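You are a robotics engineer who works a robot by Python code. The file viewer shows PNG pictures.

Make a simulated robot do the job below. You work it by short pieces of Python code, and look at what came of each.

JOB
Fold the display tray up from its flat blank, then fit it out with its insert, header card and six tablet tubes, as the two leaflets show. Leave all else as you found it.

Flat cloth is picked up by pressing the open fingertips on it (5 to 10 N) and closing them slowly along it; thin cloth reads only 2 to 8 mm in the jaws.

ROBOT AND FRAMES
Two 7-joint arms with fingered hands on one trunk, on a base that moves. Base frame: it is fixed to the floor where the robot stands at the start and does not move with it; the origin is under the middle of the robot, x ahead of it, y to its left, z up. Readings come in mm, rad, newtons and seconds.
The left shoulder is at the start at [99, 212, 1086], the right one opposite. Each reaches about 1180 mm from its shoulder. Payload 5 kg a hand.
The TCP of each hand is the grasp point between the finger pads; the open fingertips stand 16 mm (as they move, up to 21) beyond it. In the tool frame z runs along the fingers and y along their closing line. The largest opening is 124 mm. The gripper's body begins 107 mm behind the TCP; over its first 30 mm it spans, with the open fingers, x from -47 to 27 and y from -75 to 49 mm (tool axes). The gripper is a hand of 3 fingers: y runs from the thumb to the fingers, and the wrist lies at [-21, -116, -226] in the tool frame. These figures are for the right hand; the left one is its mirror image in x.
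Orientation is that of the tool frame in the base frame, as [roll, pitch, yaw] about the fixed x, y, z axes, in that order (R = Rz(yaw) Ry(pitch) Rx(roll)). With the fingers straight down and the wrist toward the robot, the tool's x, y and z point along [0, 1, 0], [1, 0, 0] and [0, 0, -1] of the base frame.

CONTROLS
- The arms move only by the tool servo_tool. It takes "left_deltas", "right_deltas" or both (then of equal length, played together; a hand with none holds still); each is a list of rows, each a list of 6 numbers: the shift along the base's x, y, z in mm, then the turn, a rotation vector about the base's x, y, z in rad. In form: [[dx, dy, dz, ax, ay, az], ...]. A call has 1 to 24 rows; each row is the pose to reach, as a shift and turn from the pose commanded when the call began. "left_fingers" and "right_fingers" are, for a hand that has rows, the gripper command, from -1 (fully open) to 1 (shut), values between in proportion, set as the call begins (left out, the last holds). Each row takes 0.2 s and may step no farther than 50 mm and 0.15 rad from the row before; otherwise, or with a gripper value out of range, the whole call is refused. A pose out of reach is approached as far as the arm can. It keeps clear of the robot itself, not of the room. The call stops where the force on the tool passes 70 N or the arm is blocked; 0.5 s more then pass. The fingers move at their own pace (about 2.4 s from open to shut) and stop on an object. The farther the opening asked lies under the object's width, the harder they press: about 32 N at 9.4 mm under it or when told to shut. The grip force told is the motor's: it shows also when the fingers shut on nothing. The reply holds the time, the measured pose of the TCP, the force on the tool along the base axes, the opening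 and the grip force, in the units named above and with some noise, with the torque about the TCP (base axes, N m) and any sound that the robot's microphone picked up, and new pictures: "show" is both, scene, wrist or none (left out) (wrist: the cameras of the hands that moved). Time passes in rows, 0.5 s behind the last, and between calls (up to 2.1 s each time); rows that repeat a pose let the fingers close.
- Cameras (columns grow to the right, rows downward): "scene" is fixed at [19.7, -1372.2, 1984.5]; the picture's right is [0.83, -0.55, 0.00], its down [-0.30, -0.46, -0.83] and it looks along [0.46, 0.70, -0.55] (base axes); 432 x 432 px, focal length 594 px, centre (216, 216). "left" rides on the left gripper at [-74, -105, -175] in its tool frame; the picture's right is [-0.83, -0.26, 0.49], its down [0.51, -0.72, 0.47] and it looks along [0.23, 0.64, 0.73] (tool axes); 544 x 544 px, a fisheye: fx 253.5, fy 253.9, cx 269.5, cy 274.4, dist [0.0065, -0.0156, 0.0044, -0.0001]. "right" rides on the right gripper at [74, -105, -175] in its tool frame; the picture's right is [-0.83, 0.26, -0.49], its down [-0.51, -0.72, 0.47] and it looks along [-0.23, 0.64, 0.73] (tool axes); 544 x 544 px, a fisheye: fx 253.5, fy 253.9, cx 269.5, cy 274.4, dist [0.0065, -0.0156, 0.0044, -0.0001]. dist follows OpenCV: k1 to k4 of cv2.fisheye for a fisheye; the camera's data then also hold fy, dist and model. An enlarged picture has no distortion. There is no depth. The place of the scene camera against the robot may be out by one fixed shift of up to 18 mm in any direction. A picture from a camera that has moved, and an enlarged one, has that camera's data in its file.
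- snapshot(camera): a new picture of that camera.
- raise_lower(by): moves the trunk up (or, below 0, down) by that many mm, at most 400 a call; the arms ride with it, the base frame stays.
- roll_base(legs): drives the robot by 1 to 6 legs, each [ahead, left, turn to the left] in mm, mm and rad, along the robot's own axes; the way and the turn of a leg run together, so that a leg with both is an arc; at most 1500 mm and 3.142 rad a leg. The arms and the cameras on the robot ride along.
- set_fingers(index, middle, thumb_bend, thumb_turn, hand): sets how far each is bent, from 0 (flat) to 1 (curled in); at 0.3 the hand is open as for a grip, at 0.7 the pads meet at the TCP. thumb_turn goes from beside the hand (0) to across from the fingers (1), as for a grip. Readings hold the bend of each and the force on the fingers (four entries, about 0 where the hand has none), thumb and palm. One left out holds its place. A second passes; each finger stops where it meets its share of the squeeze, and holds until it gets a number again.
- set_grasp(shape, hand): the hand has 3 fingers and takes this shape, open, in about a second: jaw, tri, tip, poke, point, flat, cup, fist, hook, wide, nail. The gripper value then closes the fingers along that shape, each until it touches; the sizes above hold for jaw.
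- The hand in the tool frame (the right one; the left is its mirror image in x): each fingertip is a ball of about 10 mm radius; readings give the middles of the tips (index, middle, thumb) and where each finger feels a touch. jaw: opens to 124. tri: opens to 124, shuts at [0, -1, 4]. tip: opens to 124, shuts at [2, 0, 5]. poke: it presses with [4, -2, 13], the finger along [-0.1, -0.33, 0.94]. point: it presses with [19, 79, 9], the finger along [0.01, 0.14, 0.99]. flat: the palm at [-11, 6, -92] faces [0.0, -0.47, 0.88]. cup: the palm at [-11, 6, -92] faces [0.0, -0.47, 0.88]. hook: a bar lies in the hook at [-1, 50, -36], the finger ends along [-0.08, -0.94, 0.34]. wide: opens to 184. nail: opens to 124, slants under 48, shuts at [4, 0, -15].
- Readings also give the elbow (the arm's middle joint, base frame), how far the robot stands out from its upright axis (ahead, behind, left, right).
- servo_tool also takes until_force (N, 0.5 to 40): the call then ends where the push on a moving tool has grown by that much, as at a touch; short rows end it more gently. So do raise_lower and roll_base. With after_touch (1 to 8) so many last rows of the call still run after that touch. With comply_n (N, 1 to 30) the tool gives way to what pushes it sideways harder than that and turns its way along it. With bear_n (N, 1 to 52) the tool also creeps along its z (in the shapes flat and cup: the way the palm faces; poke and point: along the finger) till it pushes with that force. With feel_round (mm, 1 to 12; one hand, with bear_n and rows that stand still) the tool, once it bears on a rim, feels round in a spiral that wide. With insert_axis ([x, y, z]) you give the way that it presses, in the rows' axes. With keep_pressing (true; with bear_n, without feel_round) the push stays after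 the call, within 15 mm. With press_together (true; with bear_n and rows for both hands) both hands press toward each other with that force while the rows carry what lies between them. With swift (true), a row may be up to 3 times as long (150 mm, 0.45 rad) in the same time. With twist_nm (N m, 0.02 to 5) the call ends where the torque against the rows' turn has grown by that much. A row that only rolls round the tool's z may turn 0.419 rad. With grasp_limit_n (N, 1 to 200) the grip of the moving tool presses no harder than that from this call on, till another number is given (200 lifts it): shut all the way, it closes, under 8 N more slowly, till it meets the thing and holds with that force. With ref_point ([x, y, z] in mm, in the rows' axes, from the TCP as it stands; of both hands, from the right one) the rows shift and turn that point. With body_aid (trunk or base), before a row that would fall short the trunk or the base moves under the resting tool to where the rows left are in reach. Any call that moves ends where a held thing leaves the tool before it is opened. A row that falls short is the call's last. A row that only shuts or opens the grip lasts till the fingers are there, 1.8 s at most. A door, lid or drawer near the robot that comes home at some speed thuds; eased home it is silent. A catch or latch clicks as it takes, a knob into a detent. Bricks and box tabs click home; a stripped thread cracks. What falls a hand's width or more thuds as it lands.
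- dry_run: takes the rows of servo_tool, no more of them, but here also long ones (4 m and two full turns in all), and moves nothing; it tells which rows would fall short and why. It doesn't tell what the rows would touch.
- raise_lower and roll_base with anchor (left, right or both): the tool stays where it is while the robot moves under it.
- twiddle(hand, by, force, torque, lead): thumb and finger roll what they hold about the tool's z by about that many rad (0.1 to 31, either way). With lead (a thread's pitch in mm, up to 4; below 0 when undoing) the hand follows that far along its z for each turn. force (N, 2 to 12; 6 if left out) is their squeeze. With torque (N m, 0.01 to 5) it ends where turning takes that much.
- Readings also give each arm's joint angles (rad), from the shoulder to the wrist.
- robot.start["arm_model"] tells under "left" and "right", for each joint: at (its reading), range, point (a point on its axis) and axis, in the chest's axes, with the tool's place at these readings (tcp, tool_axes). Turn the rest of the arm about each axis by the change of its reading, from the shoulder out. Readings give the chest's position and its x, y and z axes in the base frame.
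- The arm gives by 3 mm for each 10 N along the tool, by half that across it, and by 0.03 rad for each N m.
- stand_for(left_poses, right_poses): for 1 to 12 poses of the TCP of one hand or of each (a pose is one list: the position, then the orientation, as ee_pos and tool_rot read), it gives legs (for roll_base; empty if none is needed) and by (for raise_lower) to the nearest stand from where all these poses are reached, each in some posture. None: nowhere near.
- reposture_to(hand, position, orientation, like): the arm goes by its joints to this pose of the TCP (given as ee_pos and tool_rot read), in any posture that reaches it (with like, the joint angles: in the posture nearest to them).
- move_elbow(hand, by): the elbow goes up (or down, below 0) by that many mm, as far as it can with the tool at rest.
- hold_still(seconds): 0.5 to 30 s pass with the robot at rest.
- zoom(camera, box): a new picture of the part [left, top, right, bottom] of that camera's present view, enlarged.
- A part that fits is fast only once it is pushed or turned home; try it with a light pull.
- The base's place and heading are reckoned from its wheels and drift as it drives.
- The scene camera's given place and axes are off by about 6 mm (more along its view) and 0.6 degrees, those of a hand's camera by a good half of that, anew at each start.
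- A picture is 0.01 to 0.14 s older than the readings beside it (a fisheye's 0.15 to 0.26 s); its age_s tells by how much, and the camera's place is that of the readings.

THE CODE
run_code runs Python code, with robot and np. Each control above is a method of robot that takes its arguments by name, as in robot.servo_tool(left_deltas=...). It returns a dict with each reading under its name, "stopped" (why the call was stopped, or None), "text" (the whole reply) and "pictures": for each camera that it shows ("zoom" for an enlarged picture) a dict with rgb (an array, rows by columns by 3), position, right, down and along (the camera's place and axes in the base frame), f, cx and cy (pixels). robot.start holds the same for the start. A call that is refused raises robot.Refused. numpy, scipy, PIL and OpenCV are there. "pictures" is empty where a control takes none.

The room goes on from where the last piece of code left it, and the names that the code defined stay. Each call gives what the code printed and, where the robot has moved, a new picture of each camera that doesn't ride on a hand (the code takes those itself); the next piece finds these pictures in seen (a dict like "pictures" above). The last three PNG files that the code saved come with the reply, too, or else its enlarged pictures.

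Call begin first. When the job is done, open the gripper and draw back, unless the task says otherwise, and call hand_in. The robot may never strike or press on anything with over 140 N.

Request:
begin()

```text
The code runs in /workdir/runs/start0.
time: 0.0
left_ee_pos: [795.1, 64.1, 1122.5]
left_tool_rot: [3.141, 0.0, 1.569]
left_ft_force: [0.0, 0.1, 0.0]
left_ft_torque: [0.0, 0.01, -0.01]
left_gripper_width: 123.6
left_grasp_force: 0.1
left_shape: jaw
left_bend: [0.3, 0.3, 0.3, 0.97]
left_finger forces: [0.0, 0.0, 0.0, 0.1, 0.0, 0.1]
left_fingertips: [[-9.0, 70.9, 4.3], [15.4, 70.0, 4.6], [0.8, -71.3, 1.8]]
left_joint angles: [2.044, 0.403, -0.745, 1.74, 0.846, -2.011, 0.852]
left_elbow: [544.5, 375.5, 1042.6]
right_ee_pos: [448.8, -507.1, 1173.9]
right_tool_rot: [3.141, -0.002, 1.573]
right_ft_force: [0.6, -0.8, -0.1]
right_ft_torque: [-0.01, 0.03, 0.0]
right_gripper_width: 123.8
right_grasp_force: 0.0
right_shape: jaw
right_bend: [0.3, 0.3, 0.3, 0.97]
right_finger forces: [0.1, 0.1, 0.1, 0.0, 0.0, 0.0]
right_fingertips: [[9.0, 70.6, 4.4], [-15.9, 72.0, 5.4], [-0.2, -71.5, 1.7]]
right_joint angles: [0.569, 1.429, 1.045, 2.149, 1.663, -1.908, 0.483]
right_elbow: [117.1, -691.3, 1045.5]
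trunk travel left (down, up): [-275.0, 288.0]
robot x, y, heading: [1.9, -2.2, -0.004]
stands out: [890.0, 297.0, 468.0, 770.0]
chest position: [82.7, 1.5, 1098.1]
chest axes: [[0.8074, 0.0, -0.59], [0.0, 1.0, 0.0], [0.59, 0.0, 0.8074]]
at 0 s; pictures: scene
```

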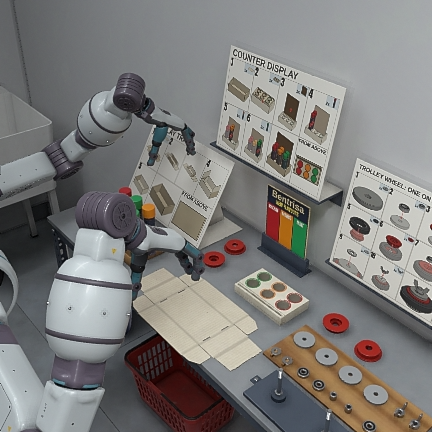

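```python
from PIL import Image
import os
print(os.getcwd())
print(robot.start.keys())
def save(p,name):
    Image.fromarray(np.asarray(p['rgb']).astype(np.uint8)).save(name)
r=robot.zoom(camera='scene',box=[205,35,355,215]); save(r['pictures']['zoom'],'a.png'); print(r['text'])
r=robot.snapshot(camera='left'); save(r['pictures']['left'],'b.png');print(r['text'])
r=robot.snapshot(camera='right'); save(r['pictures']['right'],'c.png')
print({k:v for k,v in r['pictures']['right'].items() if k!='rgb'})
print(robot.start['arm_model'])
```

```text
/workdir/runs/start0
dict_keys(['stopped', 'text', 'time', 'left_ee_pos', 'left_tool_rot', 'left_ft_force', 'left_ft_torque', 'left_gripper_width', 'left_grasp_force', 'left_shape', 'left_bend', 'left_finger forces', 'left_fingertips', 'left_joint angles', 'left_elbow', 'right_ee_pos', 'right_tool_rot', 'right_ft_force', 'right_ft_torque', 'right_gripper_width', 'right_grasp_force', 'right_shape', 'right_bend', 'right_finger forces', 'right_fingertips', 'right_joint angles', 'right_elbow', 'trunk travel left (down, up)', 'robot x, y, heading', 'stands out', 'chest position', 'chest axes', 'pictures', 'arm_model'])
2.40 times; it has an f, cx and cy of its own
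taken
{'position': array([ 341.7, -432.8, 1349.2]), 'right': array([ 0.2619, -0.8305,  0.4915]), 'down': array([-0.722 , -0.5066, -0.4713]), 'along': array([ 0.6404, -0.2314, -0.7324]), 'f': 253.5, 'cx': 269.5, 'cy': 274.4, 'fy': 253.9, 'dist': array([ 0.0065, -0.0156,  0.0044, -0.0001]), 'model': 'fisheye', 'age_s': 0.2}
{'left': {'at': [2.04396, 0.40265, -0.7456, 1.73922, 0.84683, -2.0101, 0.8519], 'range': [[-1.15192, 2.96706], [-0.40143, 2.56563], [-2.56563, 2.56563], [0.03491, 2.51327], [-2.86234, 2.86234], [-2.00713, 2.00713], [-3.00197, 3.00197]], 'point': [[20.0, 127.9, 0.0], [20.0, 211.7, 0.0], [137.5, 268.0, 60.2], [408.2, 376.7, 228.4], [403.6, 290.6, 346.0], [333.2, 86.1, 554.3], [385.9, 86.1, 538.4]], 'axis': [[0.0, -1.0, 0.0], [-0.4557, 0.0, 0.8901], [-0.8189, -0.3918, -0.4193], [0.5654, -0.6759, -0.4727], [0.2342, 0.6811, -0.6938], [-0.2181, -0.6586, -0.7202], [-0.9571, -0.0001, 0.2899]], 'slides': [False, False, False, False, False, False, False], 'tcp': [559.8, 64.8, 440.5], 'tool_axes': [[-0.0001, 1.0, -0.0001], [0.8075, 0.0001, 0.5899], [0.5899, 0.0, -0.8075]]}, 'right': {'at': [0.56933, 1.42995, 1.04493, 2.14798, 1.66382, -1.90712, 0.48328], 'range': [[-1.15192, 2.96706], [-0.40143, 2.56563], [-2.56563, 2.56563], [0.03491, 2.51327], [-2.86234, 2.86234], [-2.00713, 2.00713], [-3.00197, 3.00197]], 'point': [[20.0, -128.0, 0.0], [20.0, -211.7, 0.0], [30.9, -353.8, -17.0], [54.8, -689.8, -20.9], [45.9, -660.0, 121.5], [23.7, -528.2, 390.5], [76.3, -528.2, 374.5]], 'axis': [[0.0, -1.0, 0.0], [-0.8423, 0.0, -0.539], [0.0756, -0.9901, -0.1182], [-0.9964, -0.0704, -0.0477], [-0.0739, 0.4386, 0.8956], [0.1346, -0.8855, 0.4447], [0.9571, 0.0, -0.2896]], 'slides': [False, False, False, False, False, False, False], 'tcp': [250.2, -506.9, 276.7], 'tool_axes': [[0.0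, 1.0, 0.0], [0.8073, 0.0, 0.5901], [0.5901, 0.0, -0.8073]]}}
at 0 s; pictures: a.png, b.png, c.png
```

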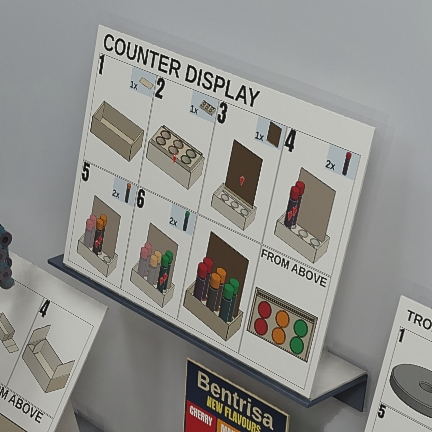

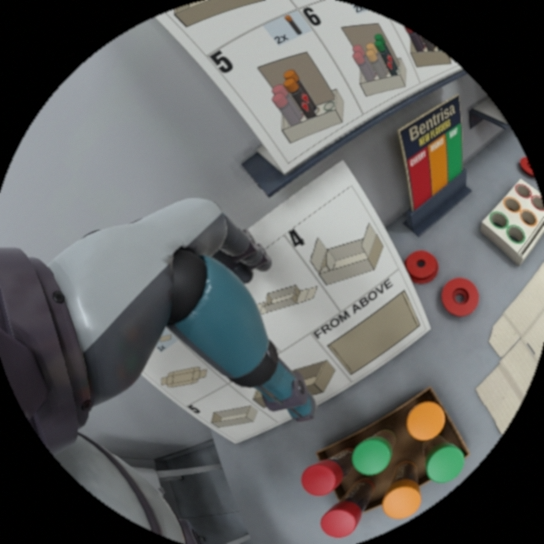

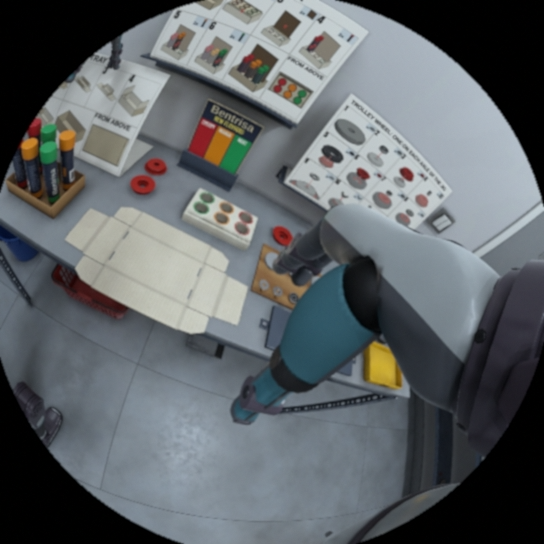

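```python
def Z(cam,box,name,up=2):
    r=robot.zoom(camera=cam,box=box); p=r['pictures']['zoom']
    im=Image.fromarray(np.asarray(p['rgb']).astype(np.uint8))
    if up!=1: im=im.resize((int(im.width*up),int(im.height*up)),Image.LANCZOS)
    im.save(name); return p
p=Z('right',[55,165,265,375],'a.png'); print({k:v for k,v in p.items() if k!='rgb'}, p['rgb'].shape)
p=Z('scene',[125,120,245,240],'b.png')
p=Z('scene',[130,240,290,400],'c.png')
```

```text
{'position': array([ 341.7, -432.8, 1349.2]), 'right': array([ 0.2619, -0.8305,  0.4915]), 'down': array([-0.722 , -0.5066, -0.4713]), 'along': array([ 0.6404, -0.2314, -0.7324]), 'f': 439.9, 'cx': 551.5, 'cy': 285.2, 'age_s': 0.2} (544, 544, 3)
at 0 s; pictures: a.png, b.png, c.png
```

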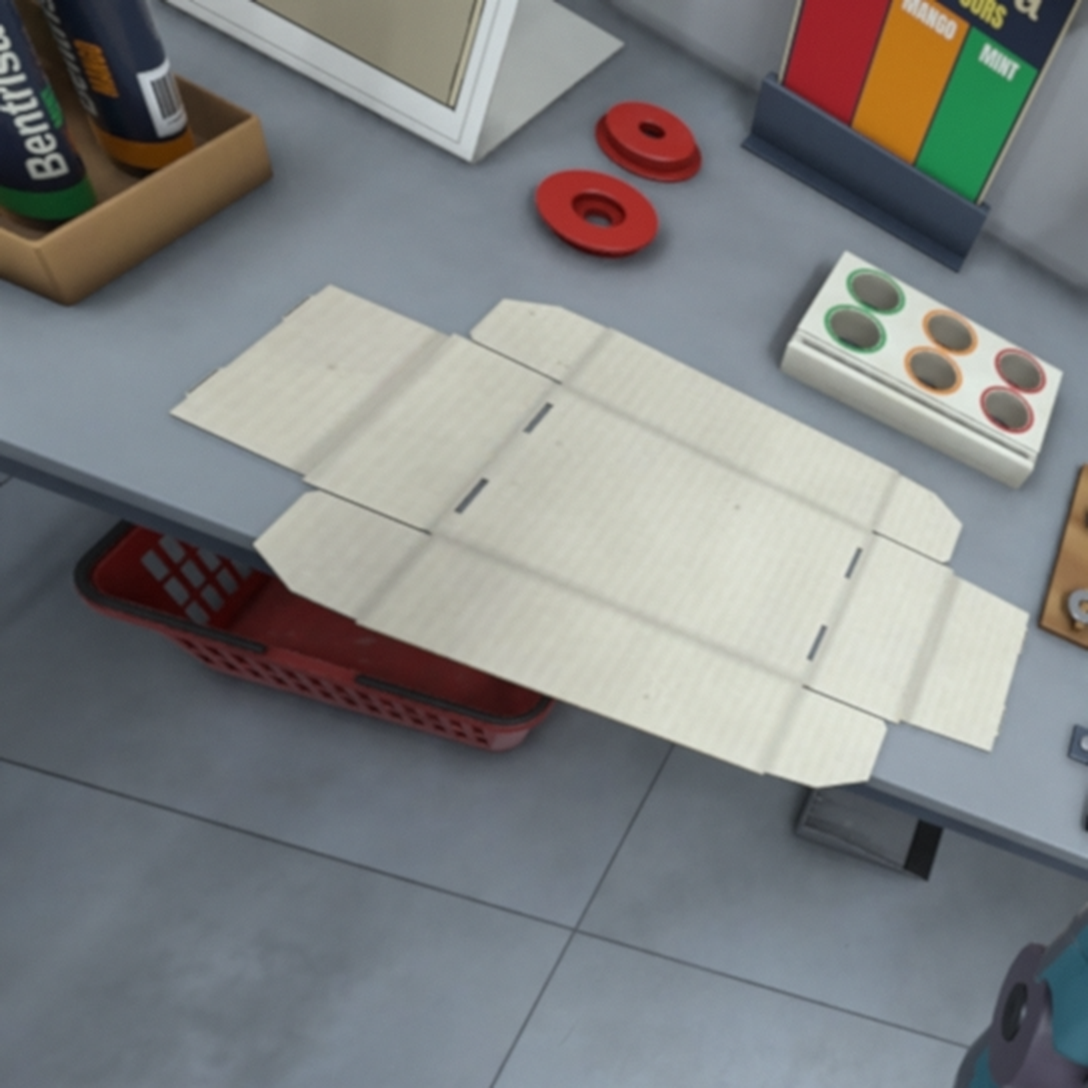

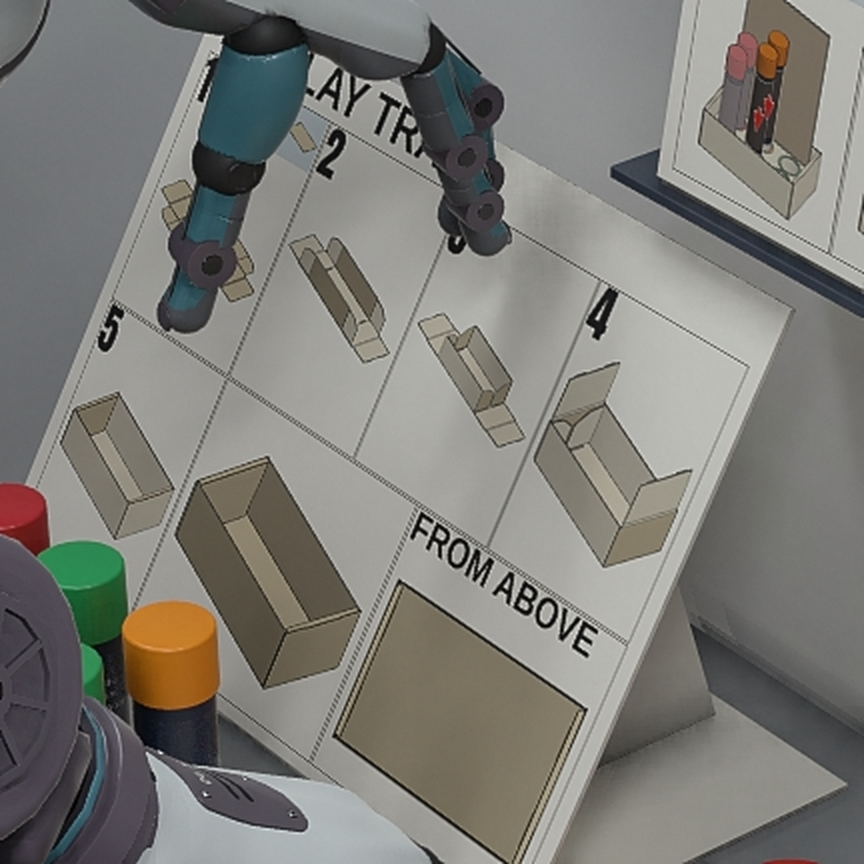

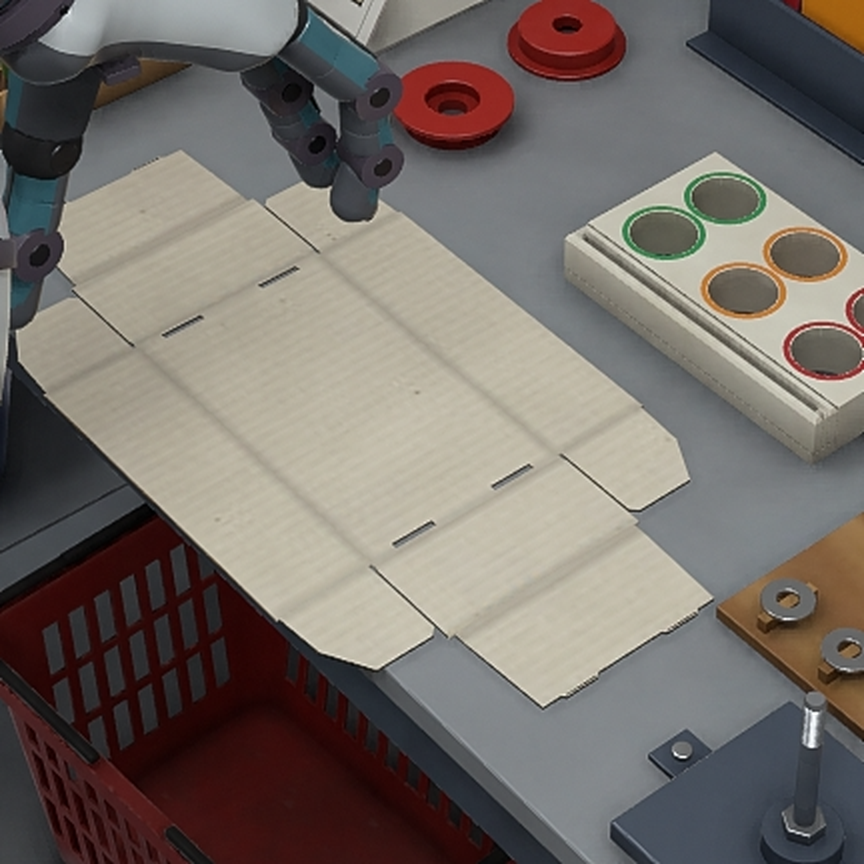

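```python
import cv2, time, json
from scipy.spatial.transform import Rotation as Rot
np.set_printoptions(precision=2,suppress=True,linewidth=160)
S=dict(robot.start)
def upd(r):
    for k,v in r.items():
        if k not in('pictures','text'): S[k]=v
    return r
def pose(h):
    return np.array(S[h+'_ee_pos'],float), Rot.from_euler('xyz',S[h+'_tool_rot']).as_matrix()
def ray(p,u,v):
    if p.get('model')=='fisheye':
        K=np.array([[p['f'],0,p['cx']],[0,p['fy'],p['cy']],[0,0,1.]])
        x=(u-p['cx'])/p['f']; y=(v-p['cy'])/p['fy']; td=np.hypot(x,y); th=td; k=p['dist']
        for _ in range(20):
            th=td/(1+k[0]*th**2+k[1]*th**4+k[2]*th**6+k[3]*th**8)
        d=np.array([np.sin(th)*x/max(td,1e-9),np.sin(th)*y/max(td,1e-9),np.cos(th)])
    else:
        d=np.array([(u-p['cx'])/p['f'],(v-p['cy'])/p['f'],1.])
    d=d[0]*np.array(p['right'])+d[1]*np.array(p['down'])+d[2]*np.array(p['along'])
    return np.array(p['position'],float), d/np.linalg.norm(d)
def proj(p,X):
    X=np.atleast_2d(np.array(X,float))-np.array(p['position'])
    c=np.stack([X@np.array(p['right']),X@np.array(p['down']),X@np.array(p['along'])],1)
    if p.get('model')=='fisheye':
        r=np.hypot(c[:,0],c[:,1]); th=np.arctan2(r,c[:,2]); k=p['dist']
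        td=th*(1+k[0]*th**2+k[1]*th**4+k[2]*th**6+k[3]*th**8)
        return np.stack([p['cx']+p['f']*td*c[:,0]/np.maximum(r,1e-9),p['cy']+p['fy']*td*c[:,1]/np.maximum(r,1e-9)],1)
    return np.stack([p['cx']+p['f']*c[:,0]/c[:,2],p['cy']+p['f']*c[:,1]/c[:,2]],1)
def onz(p,u,v,z):
    o,d=ray(p,u,v); return o+d*(z-o[2])/d[2]
def tri(rays):
    A=np.zeros((3,3));b=np.zeros(3)
    for o,d in rays:
        M=np.eye(3)-np.outer(d,d);A+=M;b+=M@o
    X=np.linalg.solve(A,b)
    return X,[np.linalg.norm((np.eye(3)-np.outer(d,d))@(X-o)) for o,d in rays]
pr=Z('right',[55,165,265,375],'a.png'); ps=Z('scene',[130,240,290,400],'c.png')
os.remove('a.png');os.remove('c.png')
pairs={'FL':((561,382),(319,252)),'NL':((431,533),(136,346)),'FR':((874,532),(562,456)),'NR':((805,687),(372,567)),'tipFR':((1028,614),(713,600)),'tipNR':((991,750),(544,708)),'tipFL':((330,286),(182,151))}
for k,(a,b) in pairs.items():
    print(k,tri([ray(pr,a[0]/2,a[1]/2),ray(ps,b[0]/2,b[1]/2)]))
```

```text
FL (array([ 679.71, -228.33,  864.08]), [np.float64(7.473356943457411), np.float64(7.4733569434575955)])
NL (array([ 556.37, -246.82,  873.79]), [np.float64(8.109899365230946), np.float64(8.10989936523115)])
FR (array([ 698.87, -428.07,  864.66]), [np.float64(7.191999100557998), np.float64(7.191999100557813)])
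NR (array([ 577.6 , -441.73,  869.32]), [np.float64(7.475293947109956), np.float64(7.475293947109734)])
tipFR (array([ 703.45, -545.86,  864.69]), [np.float64(6.538304839520109), np.float64(6.538304839520192)])
tipNR (array([ 597.55, -557.39,  867.84]), [np.float64(6.72605396507958), np.float64(6.726053965079555)])
tipFL (array([ 661.2 , -110.33,  862.37]), [np.float64(8.33199366222666), np.float64(8.331993662226543)])
at 0 s; pictures: 008_zoom.png, 009_zoom.png
```

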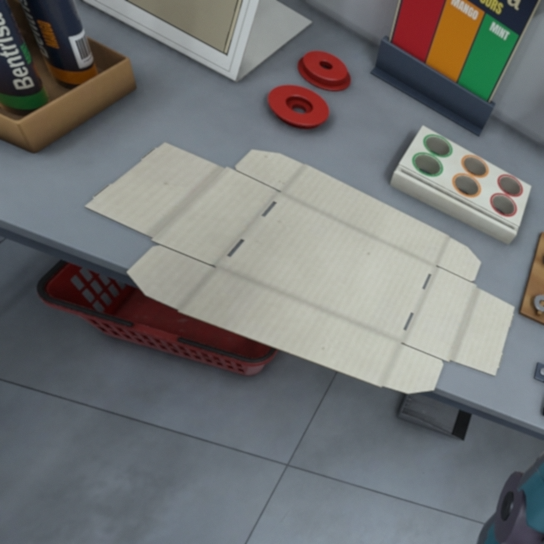

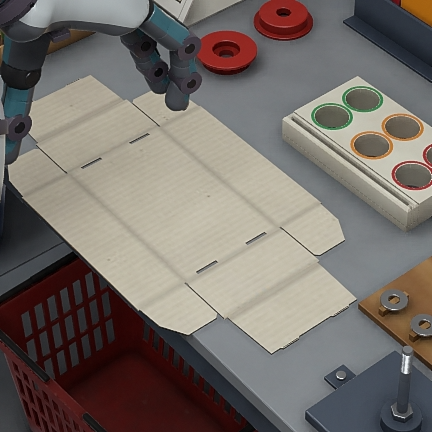

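```python
CMD={h:pose(h) for h in('left','right')}
def rv(R): return Rot.from_matrix(R).as_rotvec()
def RV(v): return Rot.from_rotvec(v).as_matrix()
def Rx(d): return RV(np.radians([d,0,0]))
def Ry(d): return RV(np.radians([0,d,0]))
def Rz(d): return RV(np.radians([0,0,d]))
R0=np.array([[0,1,0],[1,0,0],[0,0,-1.]]).T
def interp(p0,Ra,p1,Rb,n):
    w=rv(Rb@Ra.T)
    return [(p0+(p1-p0)*(i/n),RV(w*i/n)@Ra) for i in range(1,n+1)]
def nsteps(p0,Ra,p1,Rb,step,astep):
    return max(1,int(np.ceil(np.linalg.norm(p1-p0)/step)),int(np.ceil(np.linalg.norm(rv(Rb@Ra.T))/astep)))
def brief(r,hs=('left','right')):
    for h in hs:
        print(h[0].upper(),'p',np.array(S[h+'_ee_pos']),'F',np.array(S[h+'_ft_force']),'w',S[h+'_gripper_width'],'ff',S[h+'_finger forces'],'err',(np.array(S[h+'_ee_pos'])-CMD[h][0]).round(1), round(np.degrees(np.linalg.norm(rv(pose(h)[1]@CMD[h][1].T))),1))
    if r.get('stopped'): print('STOPPED',r['stopped'])
    for l in r['text'].split('\n'):
        key=l.split(':')[0]
        if key not in r and l.strip(): print('  >',l)
def play(paths,quiet=False,**kw):
    # paths: {hand:[(p,R),...]} absolute poses
    n=max(len(v) for v in paths.values())
    paths={h:list(v)+[v[-1]]*(n-len(v)) for h,v in paths.items()}
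    nch=int(np.ceil(n/24)); sz=int(np.ceil(n/nch))
    for i in range(0,n,sz):
        a=dict(kw)
        for h,v in paths.items():
            p0,Ra=CMD[h]
            a[h+'_deltas']=[[float(x) for x in list(p-p0)+list(rv(R@Ra.T))] for p,R in v[i:i+sz]]
        r=upd(robot.servo_tool(**a))
        for h,v in paths.items():
            CMD[h]=v[i:i+sz][-1]
            if r['stopped'] or 'bear_n' in kw or 'comply_n' in kw or np.linalg.norm(pose(h)[0]-CMD[h][0])>12: CMD[h]=pose(h)
        if r['stopped']: break
    if not quiet: brief(r,list(paths))
    return r
def mv(h,p=None,R=None,d=None,step=35,astep=0.11,hold=0,**kw):
    p0,Ra=CMD[h]
    p1=p0.copy() if p is None else np.array(p,float)
    if d is not None: p1=p1+np.array(d,float)
    Rb=Ra if R is None else R
    path=interp(p0,Ra,p1,Rb,nsteps(p0,Ra,p1,Rb,step,astep))
    if 'f' in kw: kw[h+'_fingers']=kw.pop('f')
    return play({h:path+[path[-1]]*hold},**kw)
def snap(cam,name=None,up=2):
    p=robot.snapshot(camera=cam)['pictures'][cam]
    if name:
        im=Image.fromarray(np.asarray(p['rgb']).astype(np.uint8)); im=im.resize((int(im.width*up),int(im.height*up)),Image.LANCZOS); im.save(name)
    return p
r=mv('left',[600,90,1150],R0)
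pl=snap('left','a.png')
```

```text
L p [ 598.4   91.3 1152.1] F [-0.4 -0.2 -0.2] w 123.6 ff [0.0, 0.0, 0.0, 0.0, 0.0, 0.1] err [-1.6  1.3  2.1] 0.1
at 2 s; pictures: scene, a.png
```

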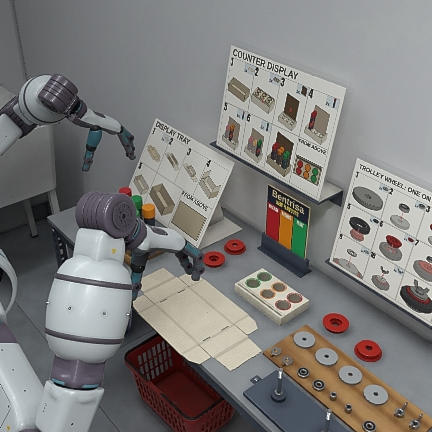

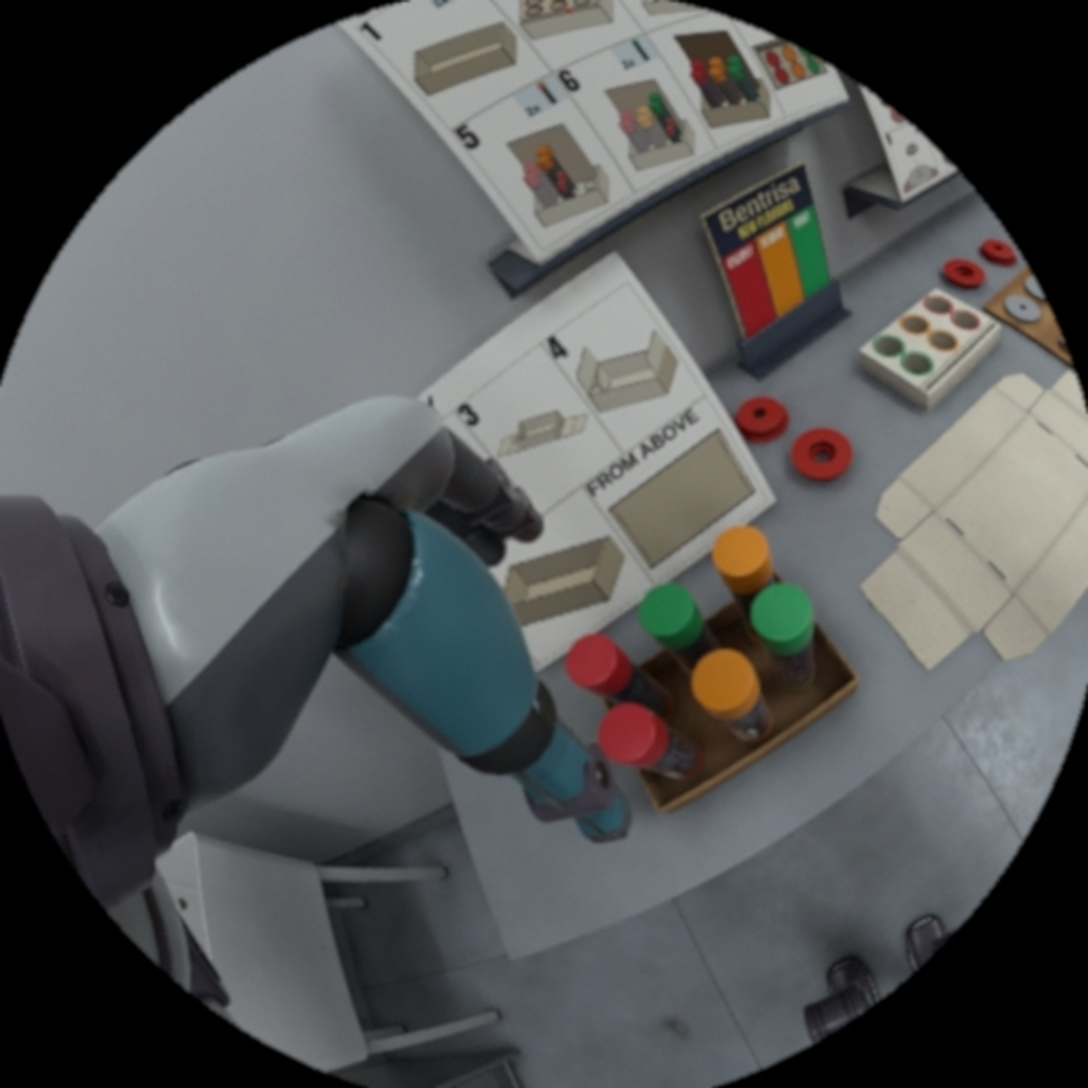

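```python
p=Z('scene',[135,118,235,218],'a.png',2.4)
p=Z('scene',[215,55,295,135],'b.png',2.4)
p=Z('scene',[255,110,335,190],'c.png',2.4)
```

```text
at 2 s; pictures: a.png, b.png, c.png
```

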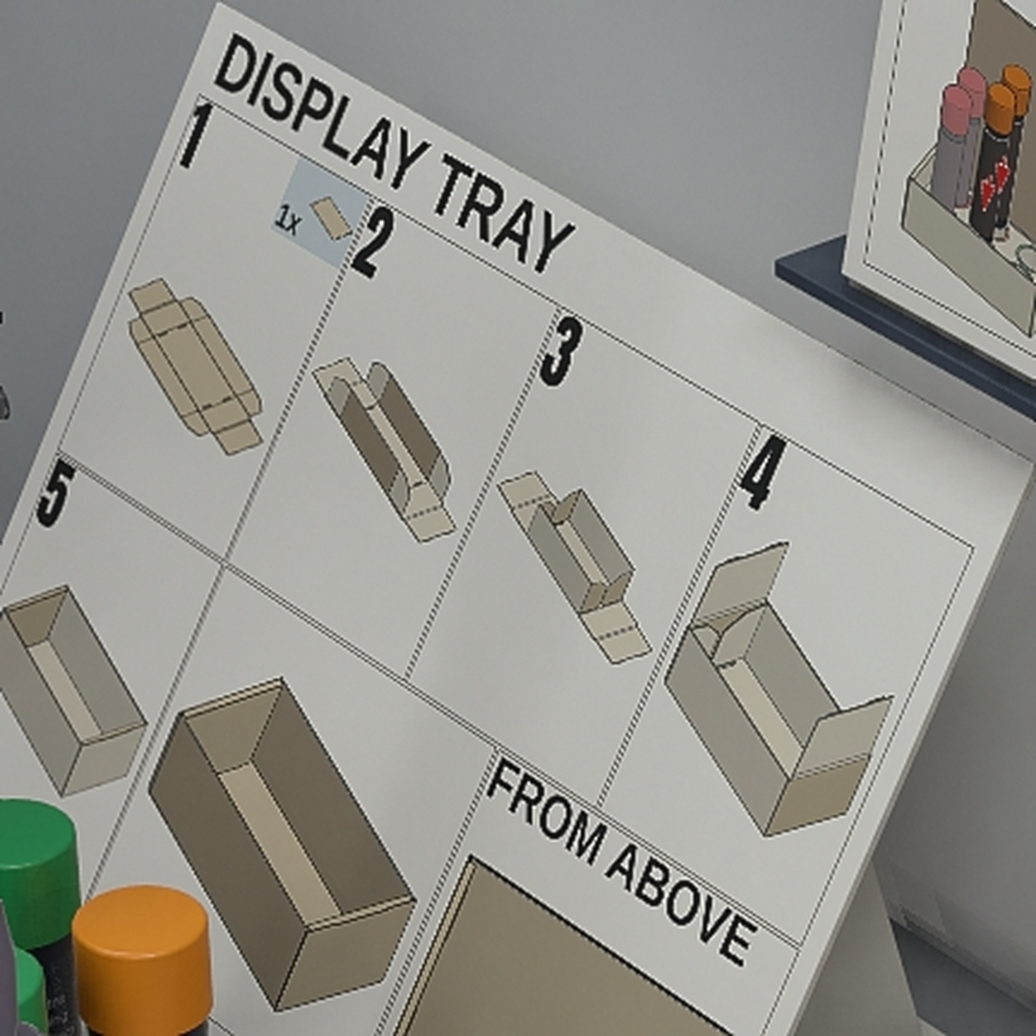

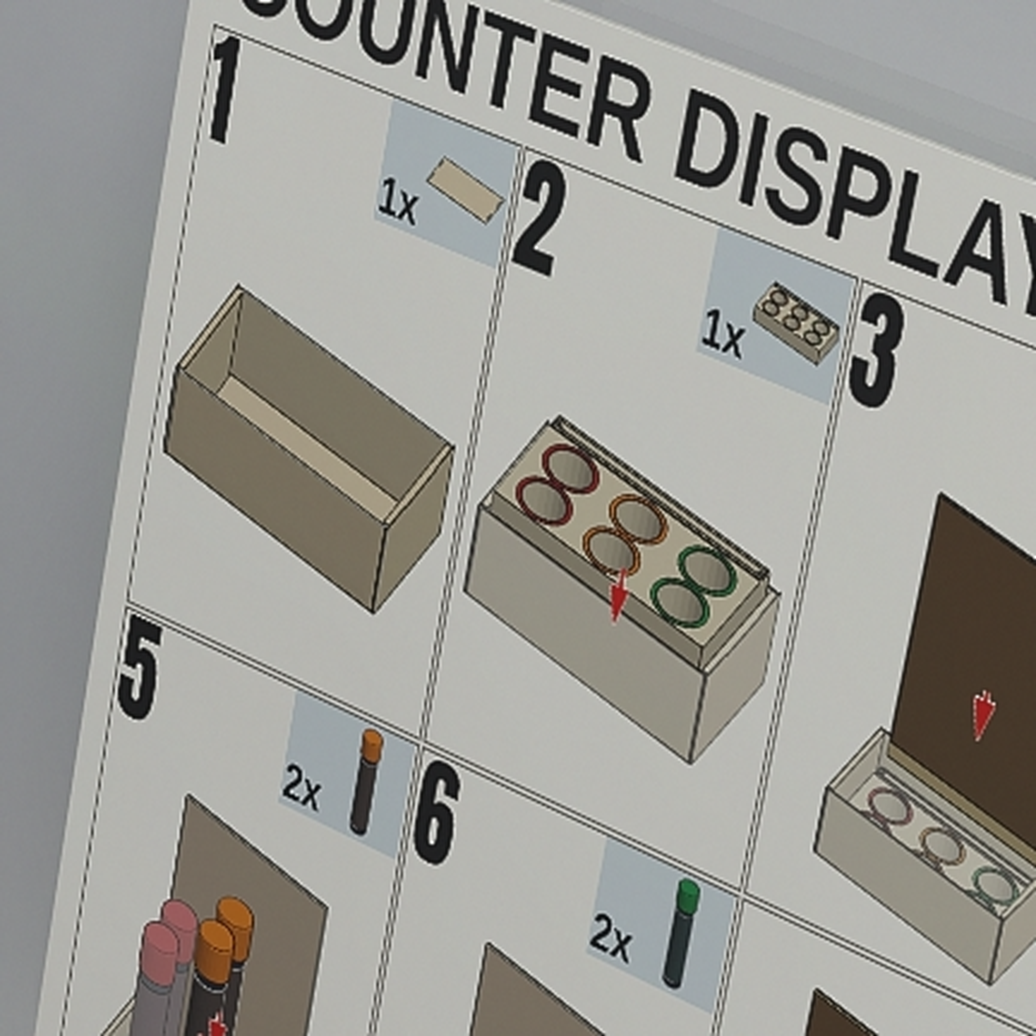

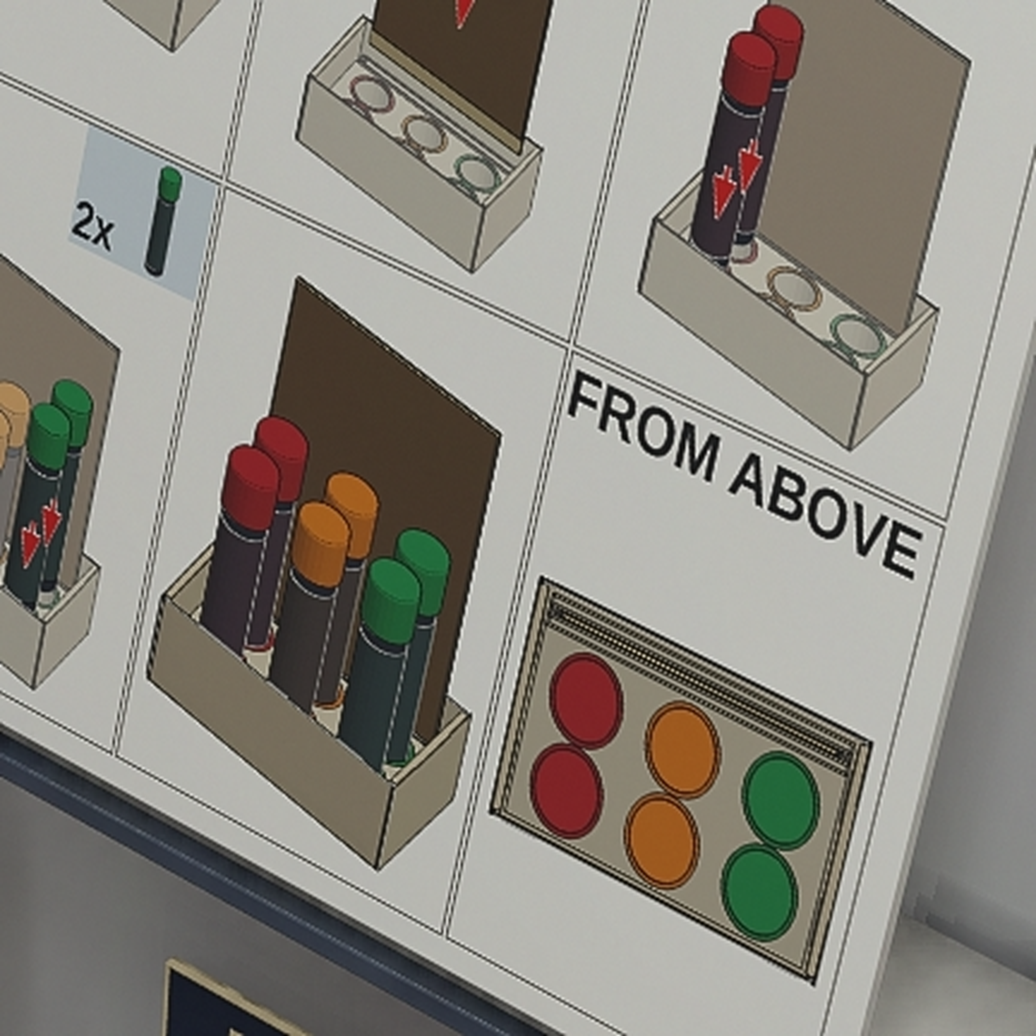

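```python
r=mv('right',[450,-330,1180],R0)
p=snap('right','a.png')
```

```text
R p [ 449.  -330.1 1178.1] F [ 1.  -1.   1.2] w 123.8 ff [0.0, 0.1, 0.0, 0.0, 0.0, 0.0] err [-1.  -0.1 -1.9] 0.3
at 4 s; pictures: scene, a.png
```

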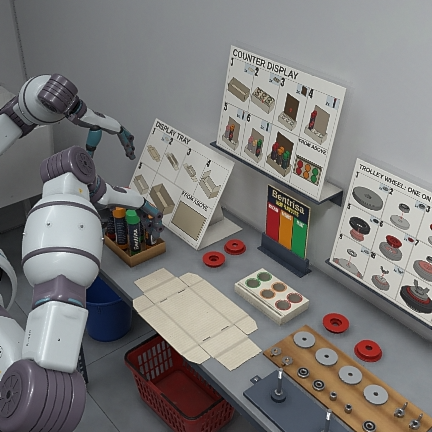

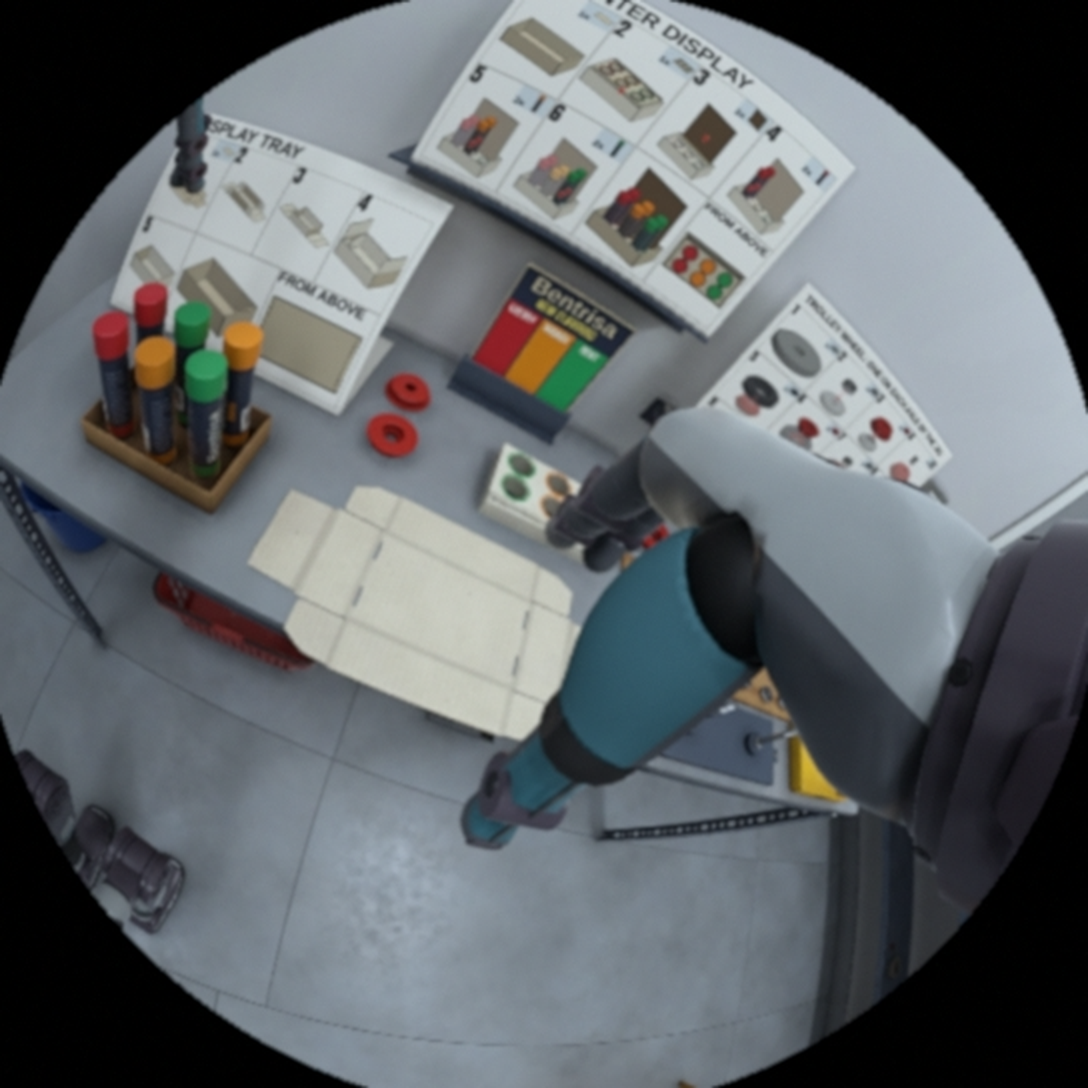

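```python
print(onz(p,410,500,0),onz(p,415,420,0), onz(p,302,418,0), onz(p,51,322,0))
print(S['stands out'])
r=upd(robot.roll_base(legs=[[0,-320,0]]))
CMD={h:pose(h) for h in('left','right')}
print(r['text'])
```

```text
[   72.47 -2710.45     0.  ] [  905.45 -2594.43     0.  ] [  648.4  -1212.54     0.  ] [475.11 327.2    0.  ]
[694.0, 296.0, 594.0, 765.0]
time: 8.0
left_ee_pos: [598.3, -229.6, 1151.8]
left_tool_rot: [3.141, 0.0, 1.567]
left_ft_force: [0.6, -0.7, 0.7]
left_ft_torque: [0.03, -0.01, 0.0]
left_gripper_width: 123.6
left_grasp_force: 0.1
left_shape: jaw
left_bend: [0.3, 0.3, 0.3, 0.97]
left_finger forces: [0.0, 0.0, 0.0, 0.0, 0.1, 0.0]
left_fingertips: [[-9.0, 70.9, 4.3], [16.1, 71.6, 4.9], [0.8, -71.3, 1.8]]
left_joint angles: [2.347, 0.717, -1.009, 2.183, 1.382, -1.953, 1.325]
left_elbow: [470.6, 183.9, 1169.7]
right_ee_pos: [446.5, -650.9, 1177.8]
right_tool_rot: [3.142, 0.0, 1.569]
right_ft_force: [0.2, -0.2, 0.0]
right_ft_torque: [0.0, -0.04, 0.01]
right_gripper_width: 123.8
right_grasp_force: 0.1
right_shape: jaw
right_bend: [0.3, 0.3, 0.3, 0.97]
right_finger forces: [0.1, 0.0, 0.1, 0.0, 0.0, 0.0]
right_fingertips: [[9.0, 70.6, 4.4], [-15.9, 72.0, 5.4], [-0.2, -71.5, 1.7]]
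right_joint angles: [0.552, 1.719, 0.96, 2.37, 1.819, -1.653, 0.922]
right_elbow: [122.1, -999.6, 1193.8]
trunk travel left (down, up): [-283.0, 281.0]
robot x, y, heading: [0.6, -321.0, -0.003]
stands out: [694.0, 296.0, 594.0, 766.0]
chest position: [80.0, -319.0, 1105.5]
chest axes: [[0.8112, -0.0013, -0.5848], [0.0019, 1.0, 0.0004], [0.5848, -0.0014, 0.8112]]
at 8 s; pictures: scene
```

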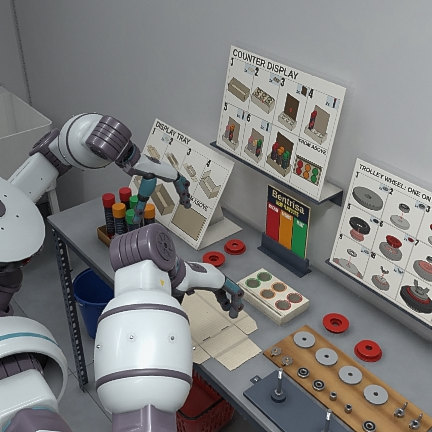

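```python
from PIL import ImageDraw
def ortho(p,z,xr,yr,s=2.0,name=None,grid=50):
    xs=np.arange(xr[1],xr[0],-1/s); ys=np.arange(yr[1],yr[0],-1/s)
    X,Y=np.meshgrid(xs,ys,indexing='ij')
    uv=proj(p,np.stack([X.ravel(),Y.ravel(),np.full(X.size,z)],1)).reshape(X.shape+(2,)).astype(np.float32)
    im=cv2.remap(np.asarray(p['rgb']).astype(np.uint8),uv[...,0]-0.5,uv[...,1]-0.5,cv2.INTER_CUBIC)
    if name:
        I=Image.fromarray(im); D=ImageDraw.Draw(I)
        for x in range(int(np.ceil(xr[0]/grid))*grid,int(xr[1]),grid):
            for y in range(int(np.ceil(yr[0]/grid))*grid,int(yr[1]),grid):
                u=(yr[1]-y)*s; v=(xr[1]-x)*s
                D.line([u-3,v,u+3,v],fill=(0,0,255));D.line([u,v-3,u,v+3],fill=(0,0,255))
            D.text((2,(xr[1]-x)*s-5),str(x),fill=(255,255,0))
        for y in range(int(np.ceil(yr[0]/grid))*grid,int(yr[1]),grid): D.text(((yr[1]-y)*s-10,2),str(y),fill=(255,255,0))
        I.save(name)
    return im
def mv2(L=None,Rr=None,step=35,astep=0.11,hold=0,**kw):
    T={}
    for h,t in(('left',L),('right',Rr)):
        if t is not None: T[h]=(CMD[h][0] if t[0] is None else np.array(t[0],float), CMD[h][1] if t[1] is None else t[1])
    n=max(nsteps(*CMD[h],*T[h],step,astep) for h in T)
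    return play({h:interp(*CMD[h],*T[h],n)+[T[h]]*hold for h in T},**kw)
r=mv2(([600,-130,1100],R0),([600,-530,1050],R0),hold=2)
pl=snap('left'); pr=snap('right','c.png')
ortho(pl,862,(450,1000),(-700,50),1.5,'a.png');ortho(pr,862,(450,1000),(-700,50),1.5,'b.png');
print(S['left_joint angles'],S['right_joint angles'])
```

```text
L p [ 600.3 -130.2 1099.2] F [0.1 0.2 0.6] w 123.6 ff [0.1, 0.1, 0.1, 0.1, 0.0, 0.0] err [ 0.3 -0.2 -0.8] 0.2
R p [ 600.8 -528.1 1050.8] F [-1.   1.5  0. ] w 123.9 ff [0.0, 0.0, 0.1, 0.0, 0.1, 0.0] err [0.8 1.9 0.8] 0.1
[2.395, 1.031, -1.183, 2.278, 1.398, -1.714, 1.19] [0.138, 2.138, 0.826, 2.332, 1.487, -1.148, 1.26]
at 11 s; pictures: scene, c.png, a.png, b.png
```

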